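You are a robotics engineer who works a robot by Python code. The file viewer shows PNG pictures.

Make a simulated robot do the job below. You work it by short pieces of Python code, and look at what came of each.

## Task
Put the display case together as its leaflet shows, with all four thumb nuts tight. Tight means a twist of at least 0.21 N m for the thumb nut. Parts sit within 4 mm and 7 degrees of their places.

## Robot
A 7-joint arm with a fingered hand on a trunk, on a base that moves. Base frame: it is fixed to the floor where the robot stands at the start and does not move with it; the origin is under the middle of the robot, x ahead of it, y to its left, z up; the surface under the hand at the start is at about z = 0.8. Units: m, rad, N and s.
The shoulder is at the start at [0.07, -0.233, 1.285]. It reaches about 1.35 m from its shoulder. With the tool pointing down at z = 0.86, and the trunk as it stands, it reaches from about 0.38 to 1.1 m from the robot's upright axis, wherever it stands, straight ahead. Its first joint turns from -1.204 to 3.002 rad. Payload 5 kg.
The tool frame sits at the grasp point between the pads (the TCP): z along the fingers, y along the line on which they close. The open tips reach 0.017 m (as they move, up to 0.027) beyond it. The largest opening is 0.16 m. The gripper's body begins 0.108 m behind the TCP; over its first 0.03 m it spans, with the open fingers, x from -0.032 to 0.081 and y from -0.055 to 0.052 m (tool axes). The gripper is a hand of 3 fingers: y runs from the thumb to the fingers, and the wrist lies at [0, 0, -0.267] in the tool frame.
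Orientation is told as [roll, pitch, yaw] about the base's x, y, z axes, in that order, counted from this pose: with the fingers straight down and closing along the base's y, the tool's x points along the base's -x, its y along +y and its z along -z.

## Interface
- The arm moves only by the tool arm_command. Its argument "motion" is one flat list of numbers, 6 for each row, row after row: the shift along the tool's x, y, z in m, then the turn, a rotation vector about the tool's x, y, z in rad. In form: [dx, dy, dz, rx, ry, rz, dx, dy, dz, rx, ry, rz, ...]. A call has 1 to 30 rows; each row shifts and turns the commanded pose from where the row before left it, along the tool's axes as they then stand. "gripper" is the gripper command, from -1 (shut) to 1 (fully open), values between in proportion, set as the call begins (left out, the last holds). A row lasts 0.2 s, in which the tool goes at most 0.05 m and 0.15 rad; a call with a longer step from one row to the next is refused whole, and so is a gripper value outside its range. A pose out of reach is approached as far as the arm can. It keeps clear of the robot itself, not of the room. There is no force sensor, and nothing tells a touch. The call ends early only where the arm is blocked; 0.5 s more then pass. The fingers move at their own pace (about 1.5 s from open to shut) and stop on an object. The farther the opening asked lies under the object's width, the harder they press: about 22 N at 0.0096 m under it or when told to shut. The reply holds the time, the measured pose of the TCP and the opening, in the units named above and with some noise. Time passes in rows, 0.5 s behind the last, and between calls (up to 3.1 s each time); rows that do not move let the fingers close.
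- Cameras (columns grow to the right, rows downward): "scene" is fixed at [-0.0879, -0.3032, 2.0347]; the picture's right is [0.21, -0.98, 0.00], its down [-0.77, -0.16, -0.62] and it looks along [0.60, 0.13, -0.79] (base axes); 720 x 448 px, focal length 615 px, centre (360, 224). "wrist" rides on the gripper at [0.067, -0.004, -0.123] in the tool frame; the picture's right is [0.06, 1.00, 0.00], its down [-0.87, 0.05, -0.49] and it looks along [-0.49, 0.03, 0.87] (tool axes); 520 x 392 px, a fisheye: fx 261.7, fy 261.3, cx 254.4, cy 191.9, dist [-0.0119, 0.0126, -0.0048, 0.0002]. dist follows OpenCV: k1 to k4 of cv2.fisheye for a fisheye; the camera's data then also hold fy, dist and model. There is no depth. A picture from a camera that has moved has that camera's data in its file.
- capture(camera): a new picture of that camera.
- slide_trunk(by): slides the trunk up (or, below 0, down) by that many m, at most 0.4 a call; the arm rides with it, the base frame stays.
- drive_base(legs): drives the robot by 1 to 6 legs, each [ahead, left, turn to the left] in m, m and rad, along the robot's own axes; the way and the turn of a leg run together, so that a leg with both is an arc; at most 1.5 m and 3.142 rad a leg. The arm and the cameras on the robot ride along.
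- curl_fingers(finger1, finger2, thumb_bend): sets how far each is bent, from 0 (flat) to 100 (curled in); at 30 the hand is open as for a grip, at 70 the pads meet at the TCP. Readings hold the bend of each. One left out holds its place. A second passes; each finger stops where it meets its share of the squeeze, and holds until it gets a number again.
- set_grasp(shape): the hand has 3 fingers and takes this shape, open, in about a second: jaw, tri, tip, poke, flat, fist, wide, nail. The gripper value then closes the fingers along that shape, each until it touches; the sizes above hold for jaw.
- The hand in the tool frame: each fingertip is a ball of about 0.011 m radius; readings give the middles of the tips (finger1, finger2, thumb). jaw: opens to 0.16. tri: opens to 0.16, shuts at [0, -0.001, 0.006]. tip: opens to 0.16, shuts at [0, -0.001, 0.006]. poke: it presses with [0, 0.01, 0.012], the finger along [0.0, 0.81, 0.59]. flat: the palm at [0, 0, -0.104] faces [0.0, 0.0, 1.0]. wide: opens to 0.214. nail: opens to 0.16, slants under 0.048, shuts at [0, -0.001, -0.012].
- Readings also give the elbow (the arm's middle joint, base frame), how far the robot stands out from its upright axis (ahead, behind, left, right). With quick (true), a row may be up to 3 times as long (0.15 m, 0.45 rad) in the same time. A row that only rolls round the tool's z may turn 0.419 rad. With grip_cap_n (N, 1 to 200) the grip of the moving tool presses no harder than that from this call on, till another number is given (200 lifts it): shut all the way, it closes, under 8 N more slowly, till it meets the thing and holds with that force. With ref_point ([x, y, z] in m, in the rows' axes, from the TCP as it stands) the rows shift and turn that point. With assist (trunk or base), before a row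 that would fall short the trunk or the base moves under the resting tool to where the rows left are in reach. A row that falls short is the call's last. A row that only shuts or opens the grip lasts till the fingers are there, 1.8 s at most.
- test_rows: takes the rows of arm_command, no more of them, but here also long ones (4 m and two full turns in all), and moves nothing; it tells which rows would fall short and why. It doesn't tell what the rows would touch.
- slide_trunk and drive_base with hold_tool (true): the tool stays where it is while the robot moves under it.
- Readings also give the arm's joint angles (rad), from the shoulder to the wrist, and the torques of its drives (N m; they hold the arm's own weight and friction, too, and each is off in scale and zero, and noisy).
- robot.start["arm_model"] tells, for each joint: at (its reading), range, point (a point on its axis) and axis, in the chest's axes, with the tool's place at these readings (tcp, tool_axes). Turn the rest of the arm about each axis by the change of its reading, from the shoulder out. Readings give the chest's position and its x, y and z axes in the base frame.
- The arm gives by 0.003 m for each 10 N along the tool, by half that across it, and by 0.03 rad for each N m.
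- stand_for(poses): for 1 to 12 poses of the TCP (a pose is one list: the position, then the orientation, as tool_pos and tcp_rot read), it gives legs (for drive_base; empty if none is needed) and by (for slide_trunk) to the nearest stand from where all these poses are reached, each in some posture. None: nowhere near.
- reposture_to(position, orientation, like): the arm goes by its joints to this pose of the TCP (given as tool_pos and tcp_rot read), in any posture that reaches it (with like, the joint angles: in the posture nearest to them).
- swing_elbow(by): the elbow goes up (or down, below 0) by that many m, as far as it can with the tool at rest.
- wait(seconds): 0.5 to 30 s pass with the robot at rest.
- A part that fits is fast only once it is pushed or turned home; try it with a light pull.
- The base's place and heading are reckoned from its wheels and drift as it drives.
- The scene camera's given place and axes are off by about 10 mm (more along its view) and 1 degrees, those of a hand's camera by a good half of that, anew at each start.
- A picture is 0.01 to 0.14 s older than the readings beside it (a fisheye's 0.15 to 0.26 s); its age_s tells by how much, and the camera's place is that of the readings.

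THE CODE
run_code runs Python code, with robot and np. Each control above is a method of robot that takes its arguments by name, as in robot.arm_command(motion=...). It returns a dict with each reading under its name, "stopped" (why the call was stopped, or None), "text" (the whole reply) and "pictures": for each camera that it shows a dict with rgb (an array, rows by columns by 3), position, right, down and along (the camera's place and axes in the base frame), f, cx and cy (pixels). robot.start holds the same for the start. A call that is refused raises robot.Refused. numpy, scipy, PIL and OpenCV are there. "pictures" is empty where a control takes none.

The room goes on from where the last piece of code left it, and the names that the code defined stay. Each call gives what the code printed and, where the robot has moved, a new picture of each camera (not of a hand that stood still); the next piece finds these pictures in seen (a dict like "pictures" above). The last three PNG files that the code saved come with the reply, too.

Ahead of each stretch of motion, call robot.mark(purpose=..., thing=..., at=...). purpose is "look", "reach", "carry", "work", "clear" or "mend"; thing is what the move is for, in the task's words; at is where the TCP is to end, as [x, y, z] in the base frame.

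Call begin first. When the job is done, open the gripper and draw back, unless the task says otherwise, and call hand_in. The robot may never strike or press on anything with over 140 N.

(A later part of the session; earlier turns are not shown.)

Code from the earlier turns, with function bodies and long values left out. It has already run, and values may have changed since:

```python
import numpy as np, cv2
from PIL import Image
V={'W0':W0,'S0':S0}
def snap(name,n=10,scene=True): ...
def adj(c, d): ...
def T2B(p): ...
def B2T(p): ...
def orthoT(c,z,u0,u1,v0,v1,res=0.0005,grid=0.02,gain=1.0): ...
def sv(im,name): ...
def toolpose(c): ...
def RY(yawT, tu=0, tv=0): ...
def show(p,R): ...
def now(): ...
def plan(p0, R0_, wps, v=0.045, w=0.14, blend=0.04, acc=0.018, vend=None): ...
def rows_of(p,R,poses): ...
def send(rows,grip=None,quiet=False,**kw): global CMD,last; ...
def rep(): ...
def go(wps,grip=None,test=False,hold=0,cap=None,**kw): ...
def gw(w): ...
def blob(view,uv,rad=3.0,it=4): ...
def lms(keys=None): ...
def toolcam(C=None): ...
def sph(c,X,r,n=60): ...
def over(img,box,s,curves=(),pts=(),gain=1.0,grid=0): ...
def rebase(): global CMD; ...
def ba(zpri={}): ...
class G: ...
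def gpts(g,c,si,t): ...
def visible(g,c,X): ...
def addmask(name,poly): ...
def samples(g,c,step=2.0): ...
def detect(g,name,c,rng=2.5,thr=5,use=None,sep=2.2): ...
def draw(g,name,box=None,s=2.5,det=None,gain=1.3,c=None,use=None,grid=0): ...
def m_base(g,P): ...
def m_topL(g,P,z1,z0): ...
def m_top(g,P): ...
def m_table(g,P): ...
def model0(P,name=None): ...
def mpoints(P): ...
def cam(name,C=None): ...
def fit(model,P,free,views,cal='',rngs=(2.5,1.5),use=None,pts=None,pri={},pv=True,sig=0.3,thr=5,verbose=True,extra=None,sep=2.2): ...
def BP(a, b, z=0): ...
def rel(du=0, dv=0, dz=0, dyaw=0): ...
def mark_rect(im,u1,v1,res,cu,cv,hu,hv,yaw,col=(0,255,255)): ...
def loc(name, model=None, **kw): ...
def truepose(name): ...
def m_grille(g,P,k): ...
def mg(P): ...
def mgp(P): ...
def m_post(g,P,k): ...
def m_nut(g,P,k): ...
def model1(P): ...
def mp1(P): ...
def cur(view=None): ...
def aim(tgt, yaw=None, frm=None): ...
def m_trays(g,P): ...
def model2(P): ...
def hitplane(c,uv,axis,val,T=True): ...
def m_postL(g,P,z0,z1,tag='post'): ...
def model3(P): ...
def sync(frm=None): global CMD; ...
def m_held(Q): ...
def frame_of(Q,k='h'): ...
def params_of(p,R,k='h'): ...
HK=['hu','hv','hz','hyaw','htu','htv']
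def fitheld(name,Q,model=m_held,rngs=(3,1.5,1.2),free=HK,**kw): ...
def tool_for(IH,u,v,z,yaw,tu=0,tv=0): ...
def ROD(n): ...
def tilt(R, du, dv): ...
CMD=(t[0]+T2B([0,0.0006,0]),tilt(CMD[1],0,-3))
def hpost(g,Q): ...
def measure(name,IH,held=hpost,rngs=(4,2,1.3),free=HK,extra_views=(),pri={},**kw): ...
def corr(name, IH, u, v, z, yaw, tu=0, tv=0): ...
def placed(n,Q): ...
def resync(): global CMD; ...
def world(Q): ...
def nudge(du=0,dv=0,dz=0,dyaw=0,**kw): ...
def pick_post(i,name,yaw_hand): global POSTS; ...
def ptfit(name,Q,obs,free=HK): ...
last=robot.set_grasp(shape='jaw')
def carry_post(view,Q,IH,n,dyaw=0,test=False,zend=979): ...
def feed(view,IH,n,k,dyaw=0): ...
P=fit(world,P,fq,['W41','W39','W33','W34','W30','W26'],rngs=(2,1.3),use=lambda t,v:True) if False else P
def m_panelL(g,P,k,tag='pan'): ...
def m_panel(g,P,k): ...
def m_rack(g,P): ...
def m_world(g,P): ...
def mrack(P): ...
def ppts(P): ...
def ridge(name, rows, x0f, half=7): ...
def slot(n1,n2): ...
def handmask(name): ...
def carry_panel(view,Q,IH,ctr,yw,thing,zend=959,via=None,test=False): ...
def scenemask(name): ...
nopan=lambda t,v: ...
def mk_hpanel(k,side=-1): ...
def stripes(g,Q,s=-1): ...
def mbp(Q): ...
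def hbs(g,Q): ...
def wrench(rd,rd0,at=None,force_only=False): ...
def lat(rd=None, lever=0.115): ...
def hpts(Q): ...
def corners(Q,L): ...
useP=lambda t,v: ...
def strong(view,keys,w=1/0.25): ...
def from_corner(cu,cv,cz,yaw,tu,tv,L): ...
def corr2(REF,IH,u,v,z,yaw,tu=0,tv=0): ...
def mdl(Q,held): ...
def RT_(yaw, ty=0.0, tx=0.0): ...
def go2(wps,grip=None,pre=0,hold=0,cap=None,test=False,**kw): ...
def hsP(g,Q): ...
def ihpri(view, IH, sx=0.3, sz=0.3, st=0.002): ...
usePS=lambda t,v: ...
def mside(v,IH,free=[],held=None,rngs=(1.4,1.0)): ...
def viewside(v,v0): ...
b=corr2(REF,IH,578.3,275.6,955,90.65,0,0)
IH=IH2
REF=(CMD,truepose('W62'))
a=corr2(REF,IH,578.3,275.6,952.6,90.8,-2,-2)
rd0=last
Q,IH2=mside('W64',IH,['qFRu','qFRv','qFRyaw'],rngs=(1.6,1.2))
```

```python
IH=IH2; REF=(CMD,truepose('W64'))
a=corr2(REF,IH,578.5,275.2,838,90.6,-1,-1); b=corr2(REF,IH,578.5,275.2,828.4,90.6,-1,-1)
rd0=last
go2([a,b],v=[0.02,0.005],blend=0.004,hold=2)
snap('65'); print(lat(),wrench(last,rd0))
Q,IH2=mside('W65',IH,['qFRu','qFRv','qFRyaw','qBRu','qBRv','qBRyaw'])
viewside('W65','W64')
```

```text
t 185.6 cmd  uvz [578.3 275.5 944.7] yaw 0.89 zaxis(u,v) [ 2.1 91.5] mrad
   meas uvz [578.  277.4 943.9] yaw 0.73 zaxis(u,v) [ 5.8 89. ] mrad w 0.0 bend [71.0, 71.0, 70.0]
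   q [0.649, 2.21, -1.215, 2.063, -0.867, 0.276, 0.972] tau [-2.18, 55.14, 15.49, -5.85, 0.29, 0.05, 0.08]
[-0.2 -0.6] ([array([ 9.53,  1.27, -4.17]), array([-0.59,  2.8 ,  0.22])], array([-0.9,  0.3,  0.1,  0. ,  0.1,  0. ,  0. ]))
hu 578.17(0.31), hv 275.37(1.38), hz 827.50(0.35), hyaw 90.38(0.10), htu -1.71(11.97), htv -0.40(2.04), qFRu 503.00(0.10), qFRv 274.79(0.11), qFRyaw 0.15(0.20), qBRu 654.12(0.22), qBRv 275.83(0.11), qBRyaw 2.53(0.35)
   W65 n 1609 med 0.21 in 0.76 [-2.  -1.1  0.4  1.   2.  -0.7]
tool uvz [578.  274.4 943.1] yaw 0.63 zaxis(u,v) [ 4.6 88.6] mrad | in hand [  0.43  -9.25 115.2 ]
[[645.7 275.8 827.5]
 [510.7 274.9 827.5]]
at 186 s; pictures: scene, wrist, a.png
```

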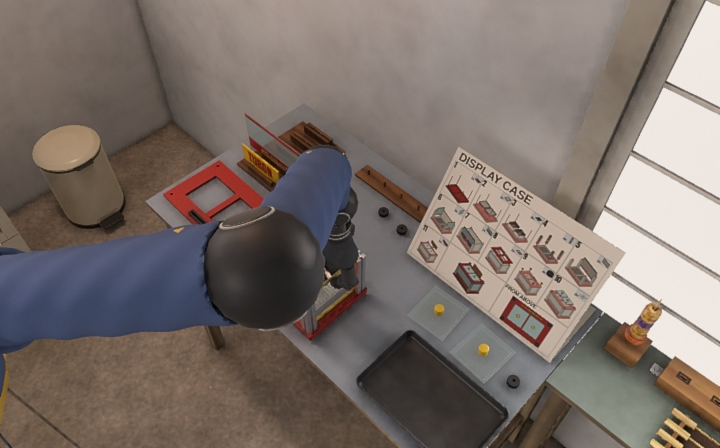

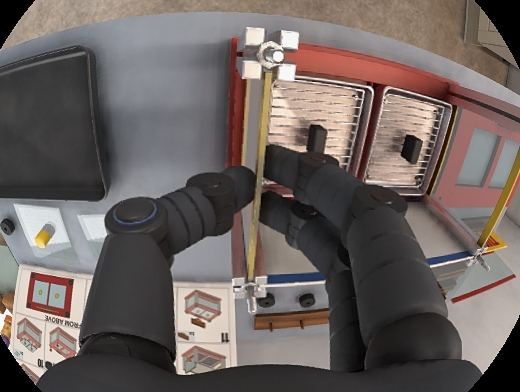

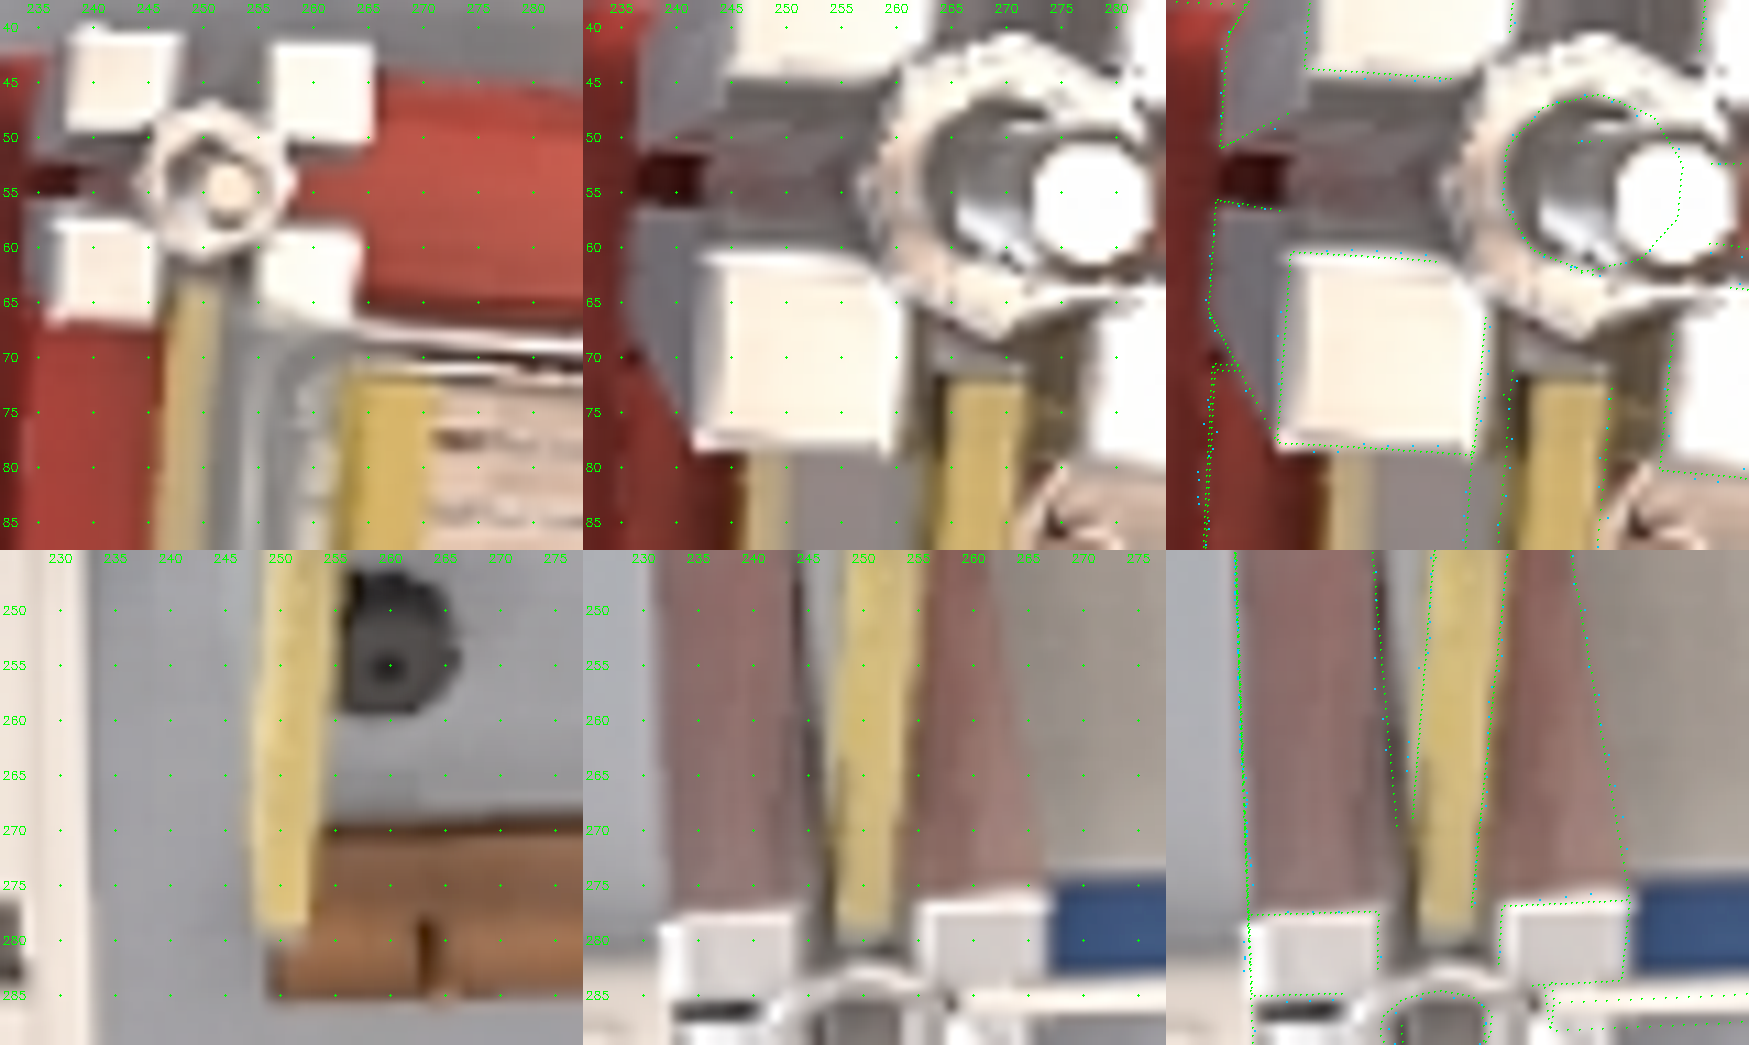

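```python
for v in('W65','W64'):
    pass
a=draw(world(P),'W64',(385,75,485,225),6); b=over(V['W64']['rgb'],(385,75,485,225),6,gain=1.3,grid=10)
Image.fromarray(np.hstack([a,b])).save('a.png')
a=draw(world(P),'S59',(220,180,375,345),5.5); b=over(V['S59']['rgb'],(220,180,375,345),5.5,gain=1.3,grid=10)
Image.fromarray(np.hstack([a,b])).save('b.png')
Image.fromarray(over(V['W65']['rgb'],(220,20,330,300),4.5,gain=1.5,grid=10)).save('c.png')
```

```text
at 186 s; pictures: a.png, b.png, c.png
```

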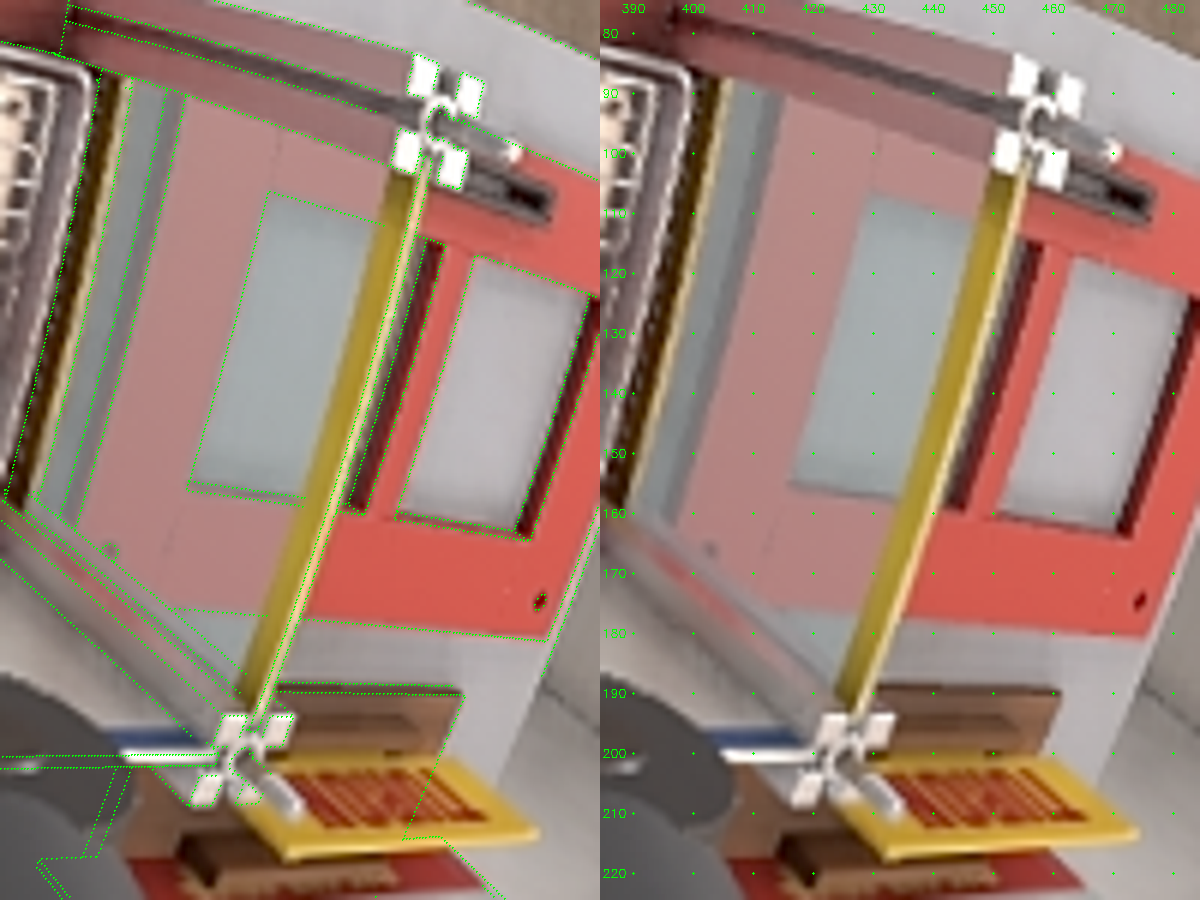

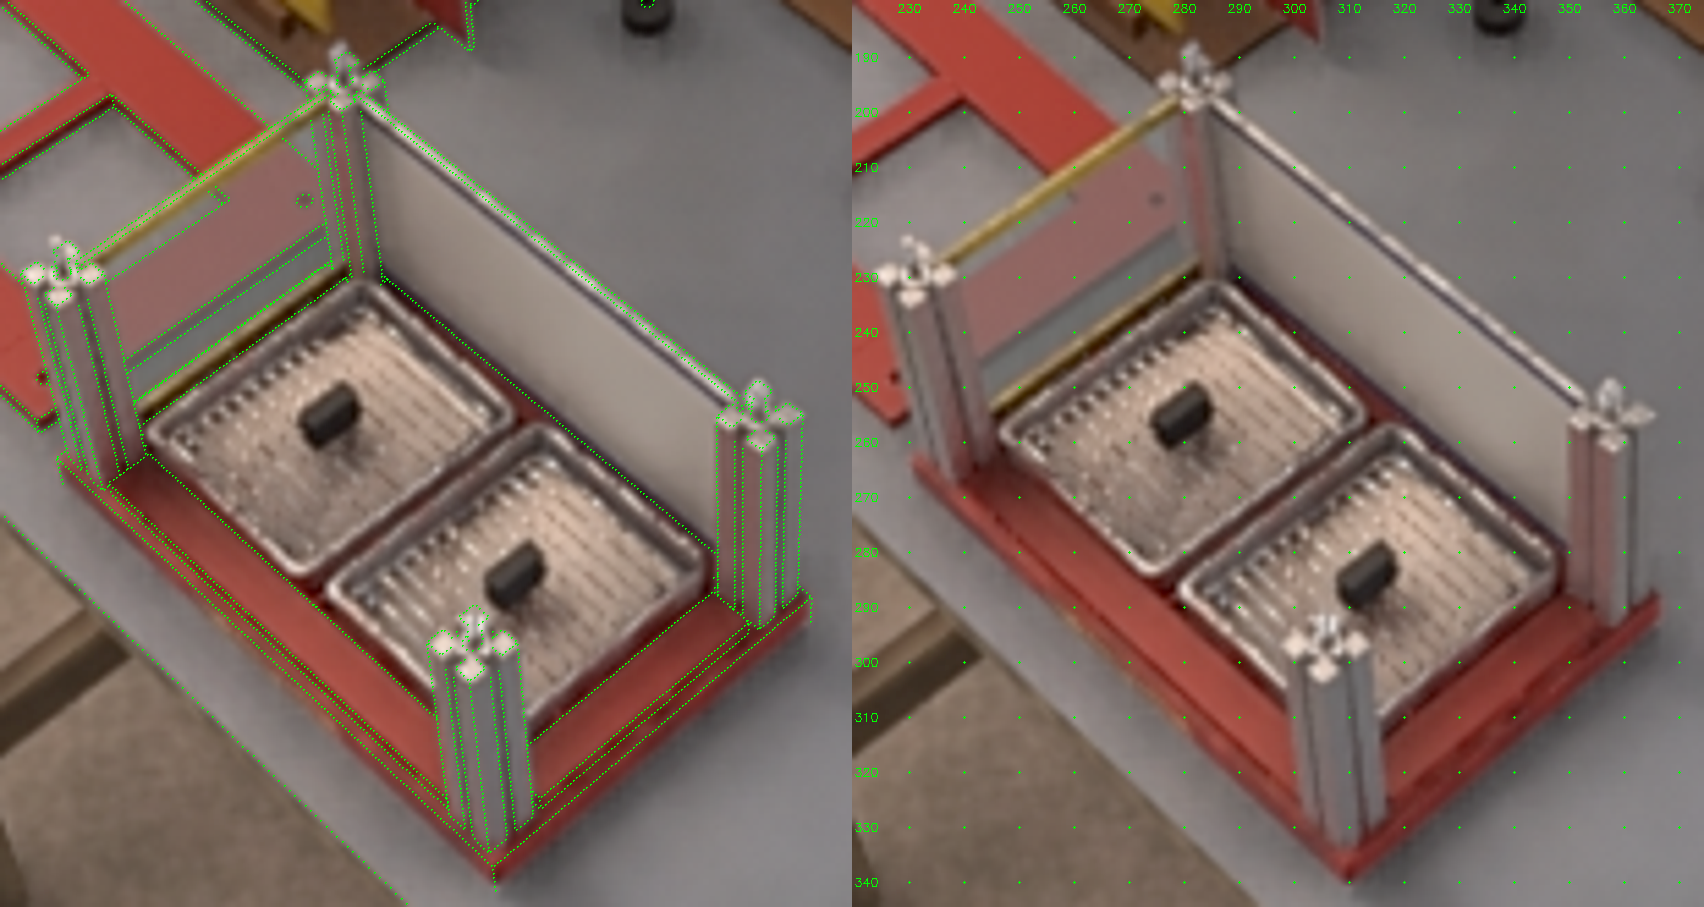

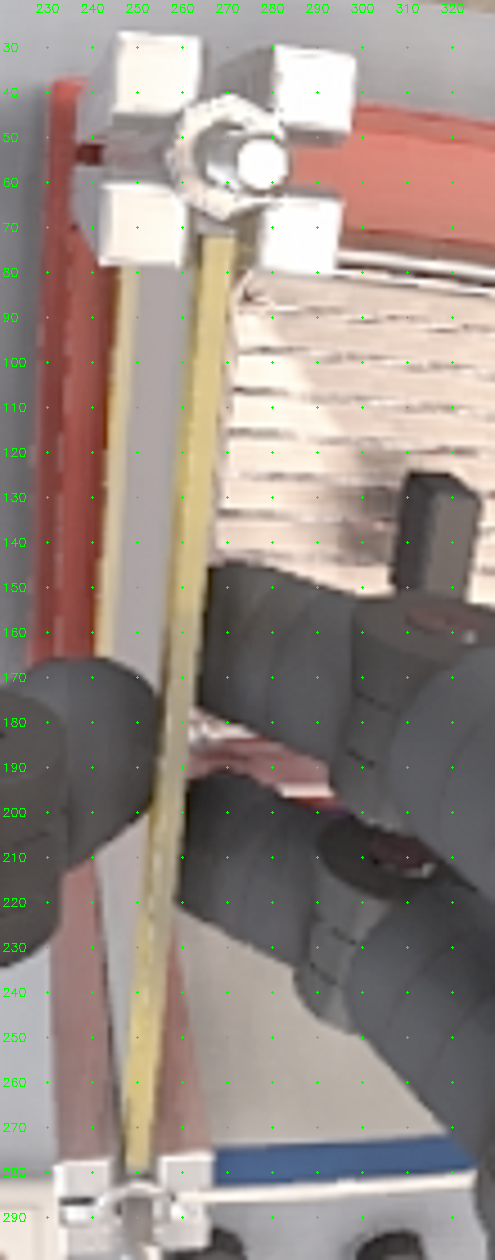

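```python
P.update({k:Q[k] for k in('qFRu','qFRv','qFRyaw','qBRu','qBRv','qBRyaw')})
P.update(s2u=578.4,s2v=275.3,s2z=828.9,s2yaw=90.5,s2tu=0,s2tv=0); INCASE=['bp','s1','s2']
Rp=RT_(-89,0.075)
wps=[rel(0,0,60),((0.7780,0.7406,1.005),Rp),((0.7780,0.7406,0.955),Rp)]
go2(wps,test=True,v=[0.025,0.045,0.02],blend=[0.02,0.035])
robot.mark(purpose='clear',thing='side pane',at=list(T2B(wps[0][0])))
send([np.zeros(6)],gw(0.018),quiet=True)
robot.mark(purpose='reach',thing='front pane',at=list(T2B((0.778,0.7386,0.9225))))
go2(wps,hold=2,v=[0.025,0.045,0.02],blend=[0.02,0.035])
snap('66'); scenemask('S66')
loc('W66',world,use=usePS)
Q=dict(P); Q['fpu']=779.1
Q=fit(world,Q,['fpu','fpv','fpyaw','fptv'],['W66'],rngs=(1.5,1.2),pri={'fptv':(0,15)})
a=draw(world(Q),'W66',(225,0,295,320),4.5,det=fit.D['W66']); b=over(V['W66']['rgb'],(225,0,295,320),4.5,gain=1.3,grid=10)
Image.fromarray(np.hstack([a,b])).save('a.png'); print(show(*truepose('W66')))
```

```text
18 every row is in reach
fingertips at the last pose, as now bent (base frame): [[1.075, 0.195, 0.95], [1.059, 0.17, 0.95], [1.05, 0.193, 0.951]]
t 192.8 cmd  uvz [778.  740.6 955. ] yaw -89.00 zaxis(u,v) [74.9  1.3] mrad
   meas uvz [780.  742.8 954.6] yaw -88.88 zaxis(u,v) [80.  -1.4] mrad w 0.0188 bend [65.0, 66.0, 65.0]
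   q [-0.838, 2.189, 0.408, 1.52, -1.045, 0.337, 2.932] tau [34.9, 38.03, 15.85, -8.25, 0.05, -0.17, 0.1]

   W66 n 1296 med 0.15 in 0.93 [ 0.3  1.4 -0.  -1.3 -0.5 -0. ]
fpu 779.23(0.19), fpv 723.11(0.20), fpyaw 0.84(0.05), fptv -0.61(1.73)
   W66 n 1606 med 0.16 in 0.89 [ 0.3  1.5 -0.  -1.3 -0.5  0.1]
uvz [778.5 740.  954. ] yaw -89.00 zaxis(u,v) [79.4 -2.2] mrad
at 193 s; pictures: scene, wrist, a.png
```

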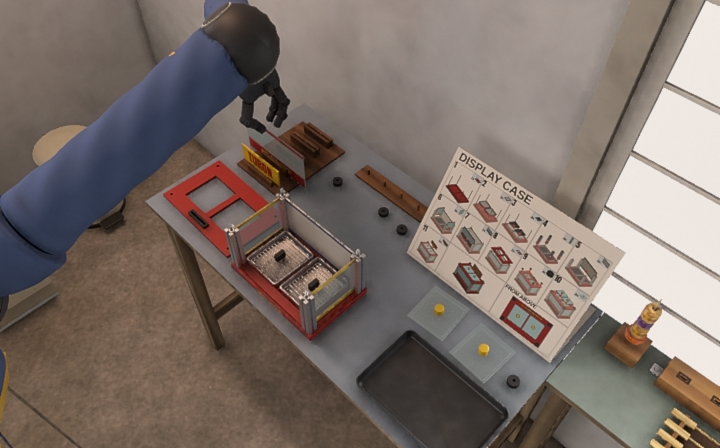

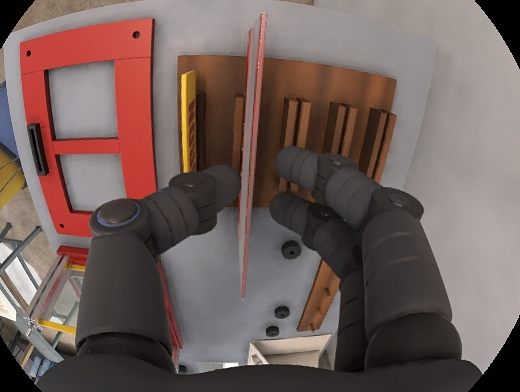

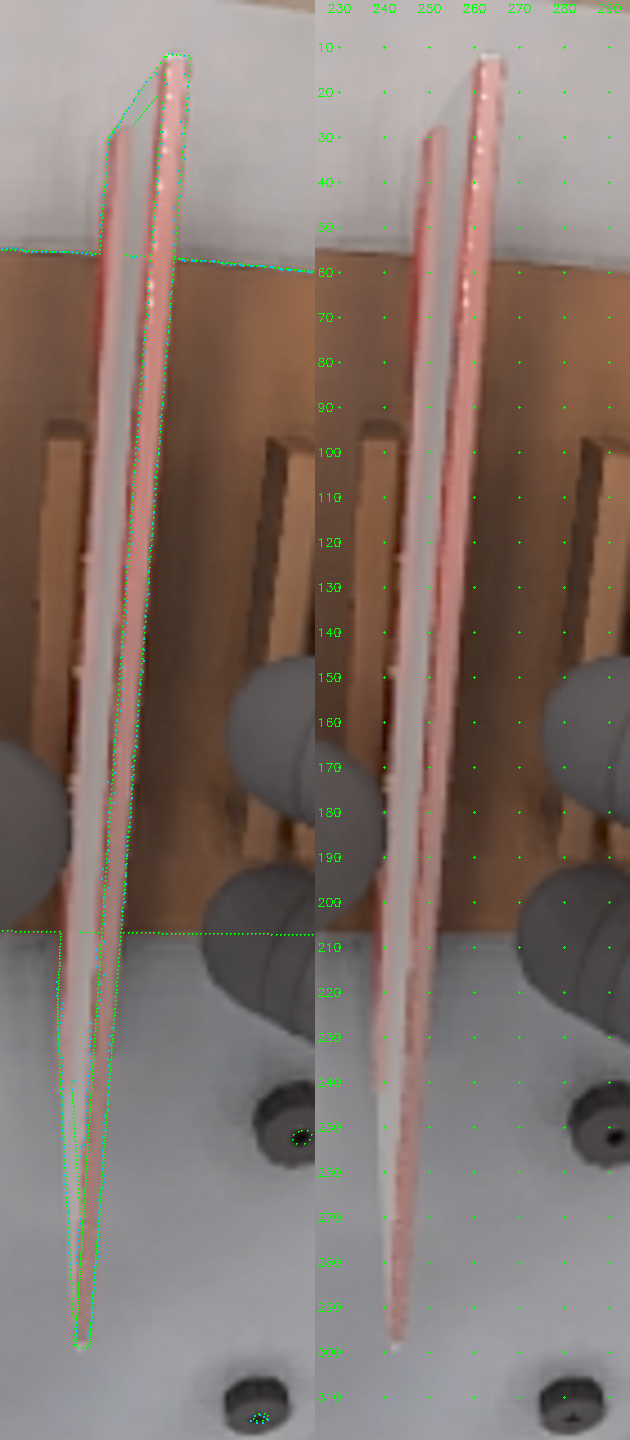

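```python
P.update({k:Q[k] for k in('fpu','fpyaw','fptv')}); P['fpv']=723.3
t=aim((0.7779,0.7392,0.9225),RT_(-89.15,0.078),truepose('W66'))
go2([t],v=0.014,hold=1)
send([np.zeros(6)],-1,grip_cap_n=22)
snap('67',scene=False)
RACK=[]; hf=mk_hpanel('fp',-1)
loc('W67',world,use=usePS)
tp,tR=truepose('W67'); Qs=dict(P); Qs.update(zip(HK,[P['fp'+x] for x in('u','v','z','yaw','tu','tv')])); p,R=frame_of(Qs)
IH=(tR.T@(p-tp),tR.T@R); print(IH[0]*1e3)
Q,IH=measure('W67',IH,held=hf,pri={'hz':0.3,'htu':2,'hv':0.6},rngs=(1.3,1.0),use=usePS)
def viewfront(v,v0):
    ims=[np.vstack([over(V[x]['rgb'],(230,0,283,50),11,gain=1.0,grid=5),over(V[x]['rgb'],(220,295,273,340),11,gain=1.3,grid=5)]) for x in (v0,v)]
    ims.append(np.vstack([draw(measure.g,v,(230,0,283,50),11,gain=1.0,det=fit.D[v]),draw(measure.g,v,(220,295,273,340),11,det=fit.D[v])]))
    Image.fromarray(np.hstack(ims)).save('a.png')
viewfront('W67','W66')
```

```text
t 193.7 cmd  uvz [777.4 739.8 923.5] yaw -89.15 zaxis(u,v) [73.4  4.7] mrad
   meas uvz [779.4 740.7 923.1] yaw -89.28 zaxis(u,v) [71.9  0.9] mrad w 0.0188 bend [65.0, 66.0, 65.0]
   q [-0.885, 2.182, 0.415, 1.513, -1.009, 0.325, 2.946] tau [34.87, 36.8, 15.03, -8.36, 0.14, -0.12, 0.09]
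t 195.0 cmd  uvz [777.4 739.8 923.5] yaw -89.15 zaxis(u,v) [73.4  4.7] mrad
   meas uvz [779.5 740.8 923. ] yaw -89.40 zaxis(u,v) [73.9  1.8] mrad w 0.0 bend [71.0, 71.0, 70.0]
   q [-0.885, 2.18, 0.415, 1.513, -1.009, 0.323, 2.944] tau [34.5, 38.34, 15.71, -8.36, 0.2, -0.28, 0.12]

   W67 n 1363 med 0.15 in 0.93 [-1.7  1.8  0.  -1.8 -0.8  0.7]
[-15.63109766  -7.50199942 116.36792981]
hu 779.24(0.16), hv 723.05(0.32), hz 807.24(0.28), hyaw 0.84(0.05), htu 0.04(1.92), htv -2.31(1.46)
   W67 n 1683 med 0.15 in 0.93 [-1.7  1.8  0.  -1.9 -0.9  0.6]
tool uvz [778.2 738.7 923.8] yaw -89.49 zaxis(u,v) [71.6  2.9] mrad | in hand [-15.9   -7.48 116.3 ]
at 195 s; pictures: scene, wrist, a.png
```

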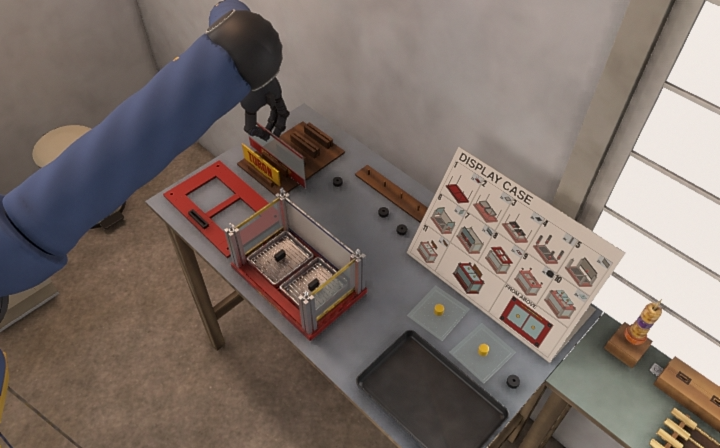

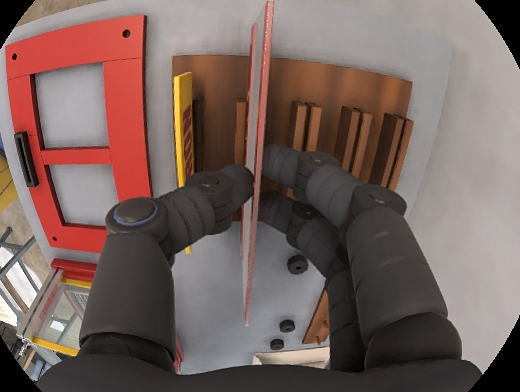

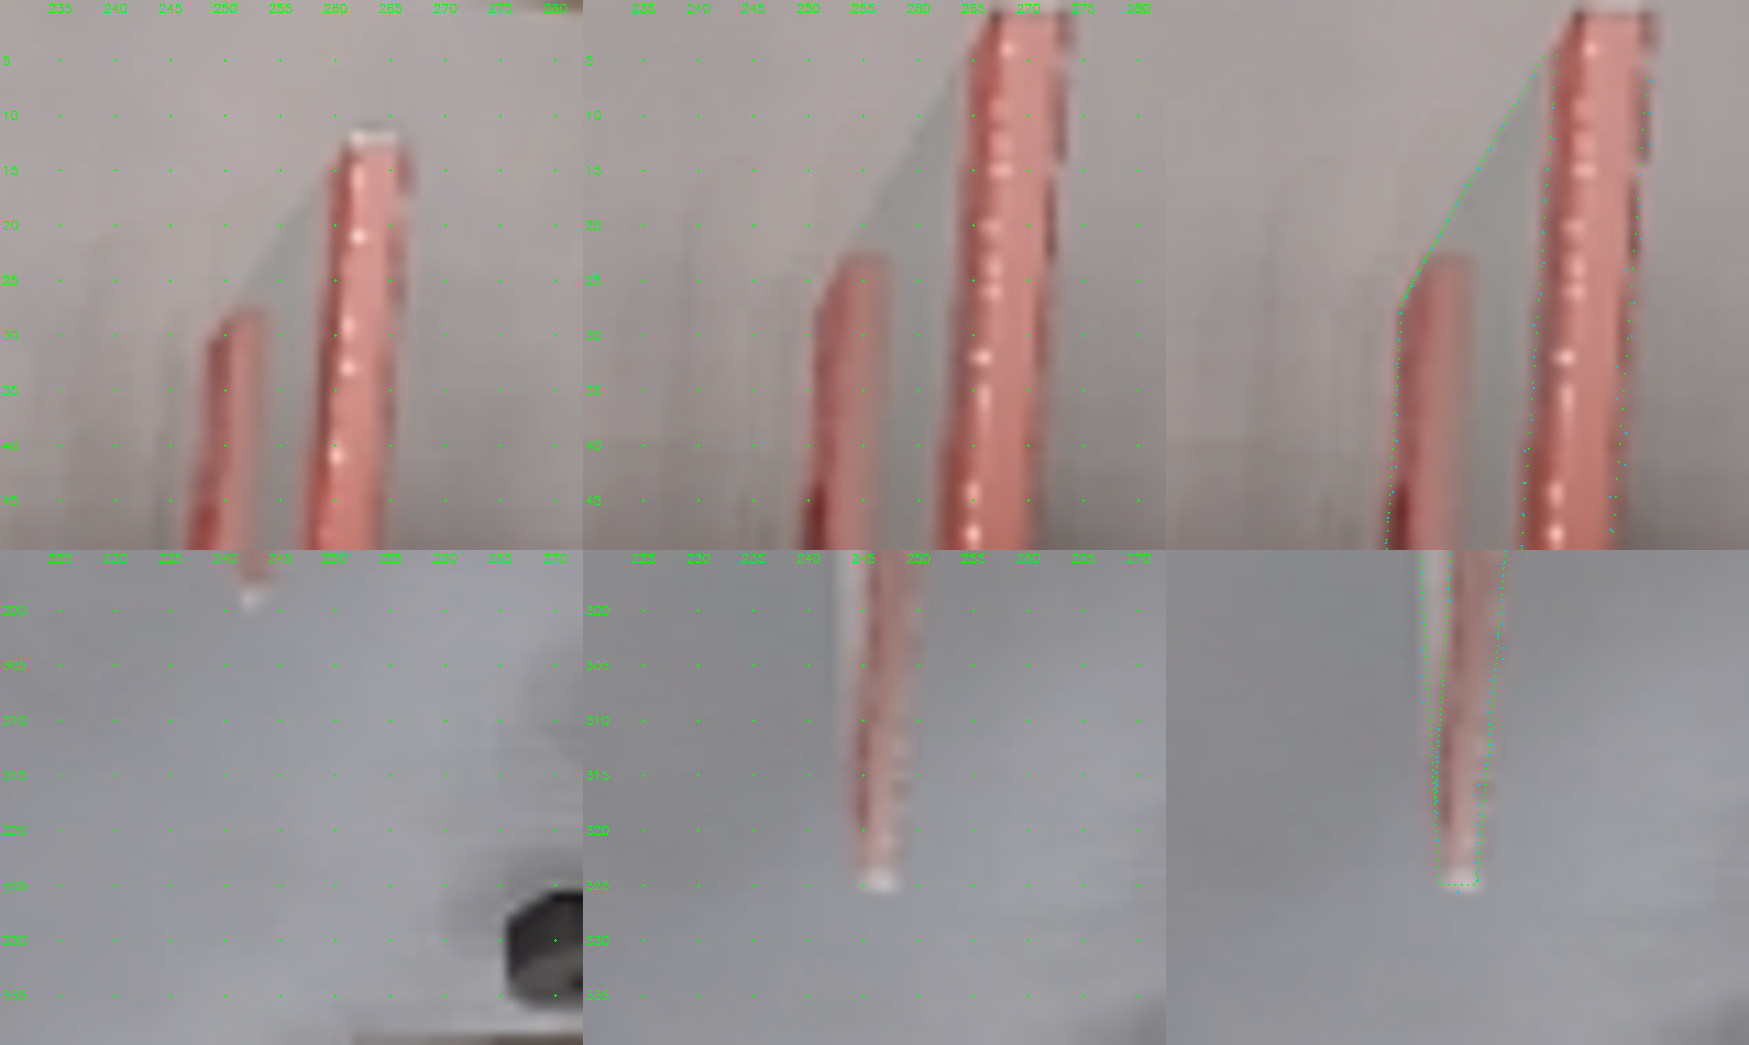

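```python
cF,yF,dF=slot('FL','FR'); print(cF,yF,dF)
carry_panel('W67',Q,IH,cF+np.array([1.0,0.0]),0.8,'front pane',zend=976,test=True)
carry_panel('W67',Q,IH,cF+np.array([1.0,0.0]),0.8,'front pane',zend=976)
snap('68'); scenemask('S68')
def hfP(g,Q):
    L=Q['Lf']; H=Q['pHt']; t=1.6
    g.line((t,-L+1,H),(t,L-1,H),'ohT'); g.line((-t,-L+1,0),(-t,L-1,0),'ohB'); g.line((-t,-L+1,H-8),(-t,L-1,H-8),'hband')
    g.solid(-t,t,-L,L,H-8,H); g.solid(-t,t,-L,L,0,32)
def mfront(v,IH,free=[],rngs=(1.4,1.0)):
    loc(v,world,use=usePS,verbose=False)
    Q,IH2=measure(v,IH,held=hfP,use=usePS,extra=ihpri(v,IH),rngs=rngs,free=list(HK)+free)
    print(corners(Q,P['Lf'])); return Q,IH2
Q,IH2=mfront('W68',IH,['qFLu','qFLv','qFLyaw'])
viewfront('W68','W67')
Image.fromarray(draw(measure.g,'S68',(215,190,345,330),7)).save('b.png')
```

```text
[501.31071713 399.51441492] 0.7782505495392245 249.46592290567338
18 every row is in reach
fingertips at the last pose, as now bent (base frame): [[0.663, 0.079, 1.086], [0.648, 0.054, 1.086], [0.638, 0.078, 1.086]]
t 200.1 cmd  uvz [ 500.7  416.3 1092.3] yaw -89.19 zaxis(u,v) [71.1  4.6] mrad
   meas uvz [ 501.4  416.3 1092.3] yaw -89.40 zaxis(u,v) [73.9  3.8] mrad w 0.0 bend [71.0, 71.0, 70.0]
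   q [0.585, 2.251, -0.672, 2.34, -1.169, 0.33, 2.943] tau [-0.59, 47.32, 15.29, -8.72, 0.08, -0.26, 0.01]
hu 500.16(0.24), hv 398.71(0.33), hz 975.20(0.37), hyaw 0.63(0.08), htu 2.30(2.09), htv -0.39(1.92), qFLu 500.65(0.19), qFLv 524.45(0.19), qFLyaw 0.44(0.76)
   W68 n 775 med 0.24 in 0.82 [-0.9  1.  -0.4  0.2  0.2  0.3]
tool uvz [ 499.1  414.1 1091.8] yaw -89.45 zaxis(u,v) [71.6  4.8] mrad | in hand [-15.9   -7.39 116.31]
[[501.4 281.2 974.9]
 [498.9 516.2 975.5]]
at 200 s; pictures: scene, wrist, a.png, b.png
```

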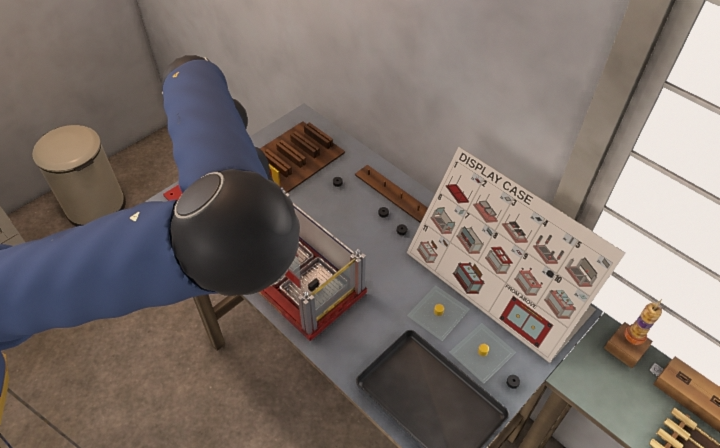

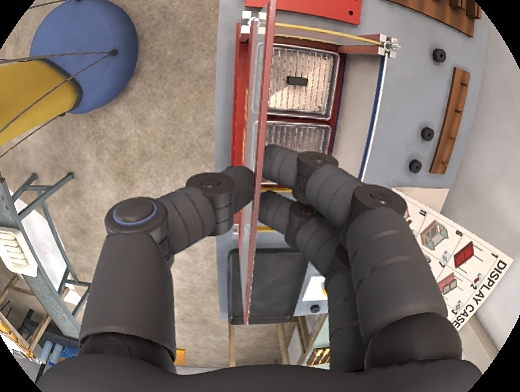

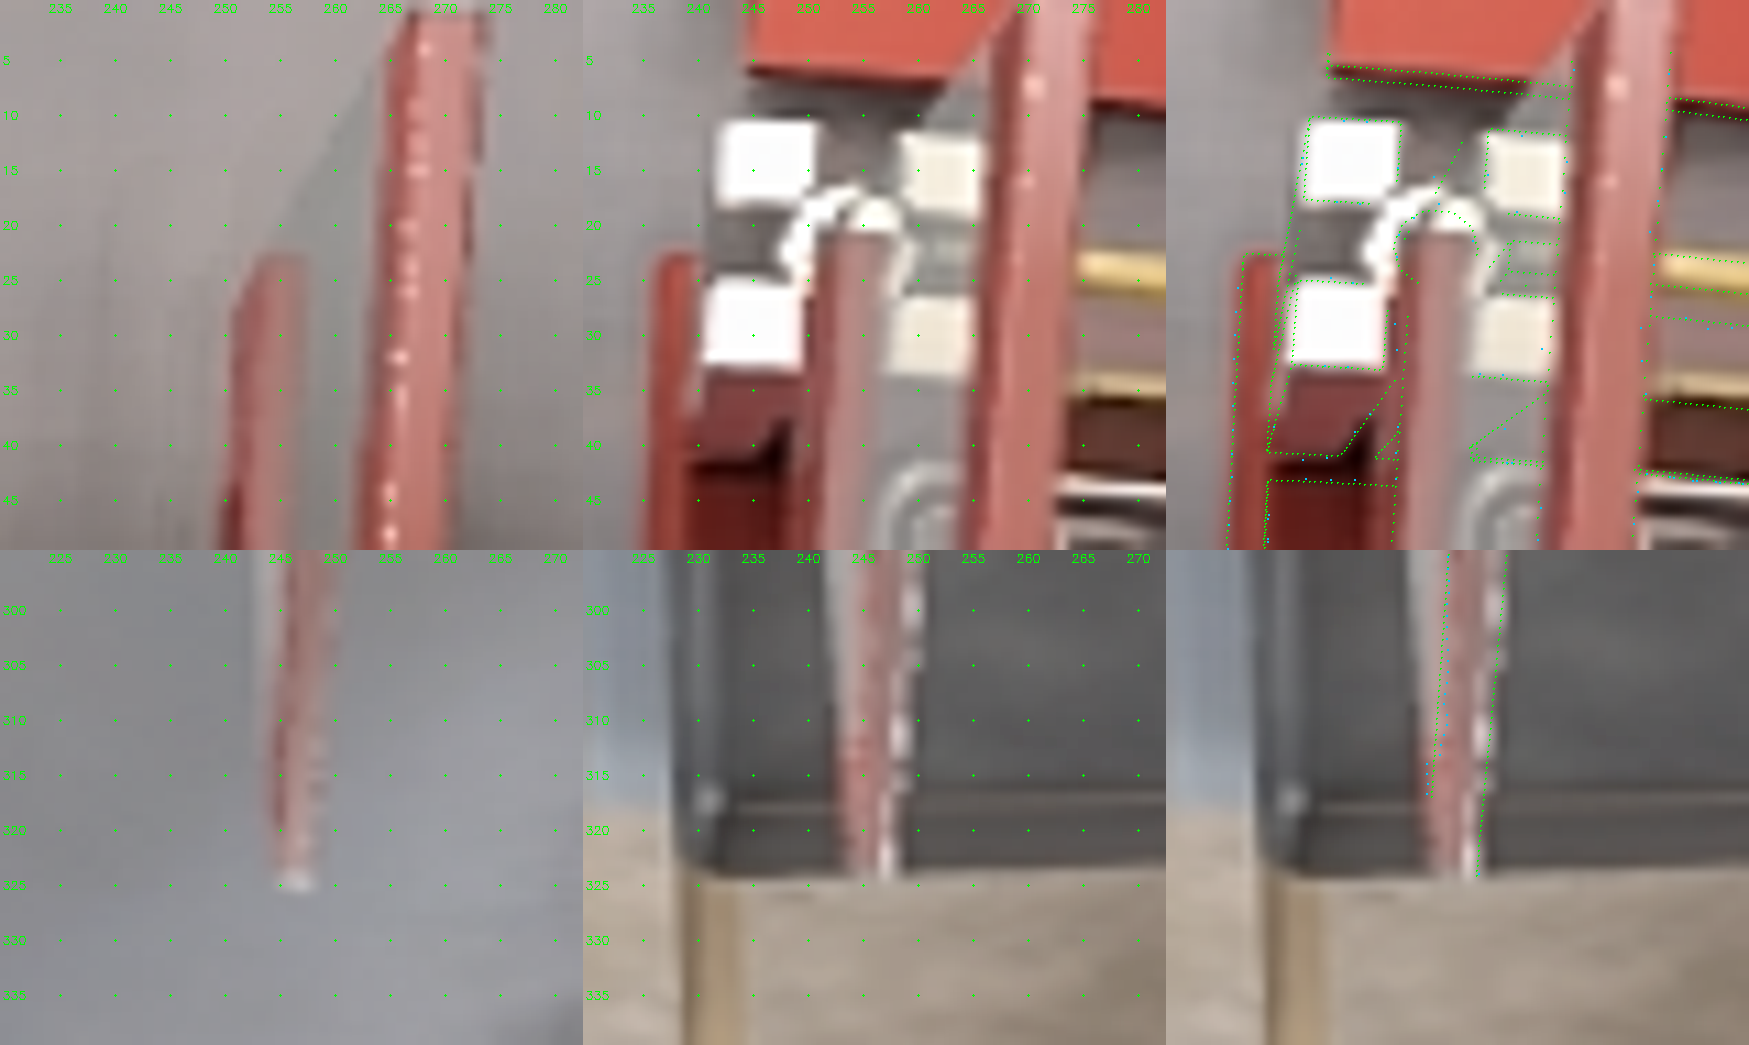

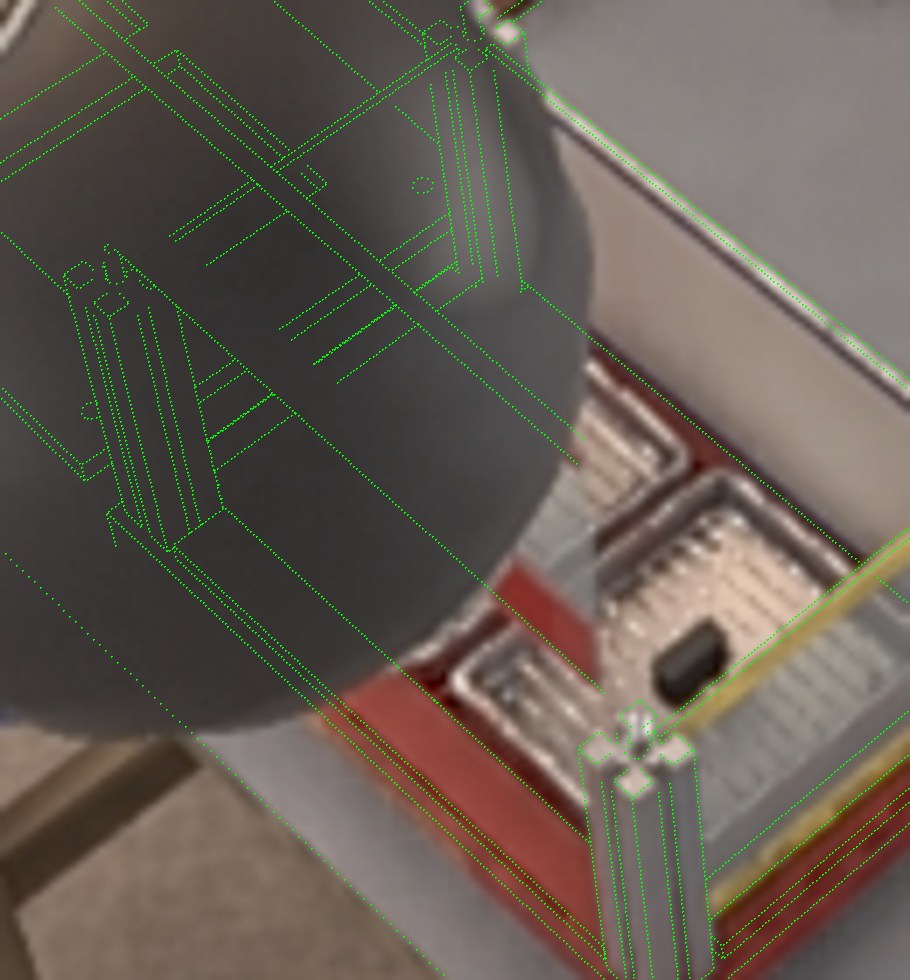

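```python
Image.fromarray(np.hstack([over(V['W67']['rgb'],(220,195,270,335),9,gain=1.3,grid=10),over(V['W68']['rgb'],(220,195,270,335),9,gain=1.3,grid=10),draw(measure.g,'W68',(220,195,270,335),9)])).save('a.png')
Image.fromarray(np.hstack([over(V['W67']['rgb'],(230,0,290,210),6,gain=1.3,grid=10),over(V['W68']['rgb'],(230,0,290,210),6,gain=1.3,grid=10),draw(measure.g,'W68',(230,0,290,210),6)])).save('b.png')
Image.fromarray(np.hstack([over(V['S66']['rgb'],(235,105,315,195),10,gain=1.3,grid=10),over(V['S68']['rgb'],(275,245,325,305),15,gain=1.3,grid=10)])).save('c.png')
```

```text
at 200 s; pictures: a.png, b.png, c.png
```

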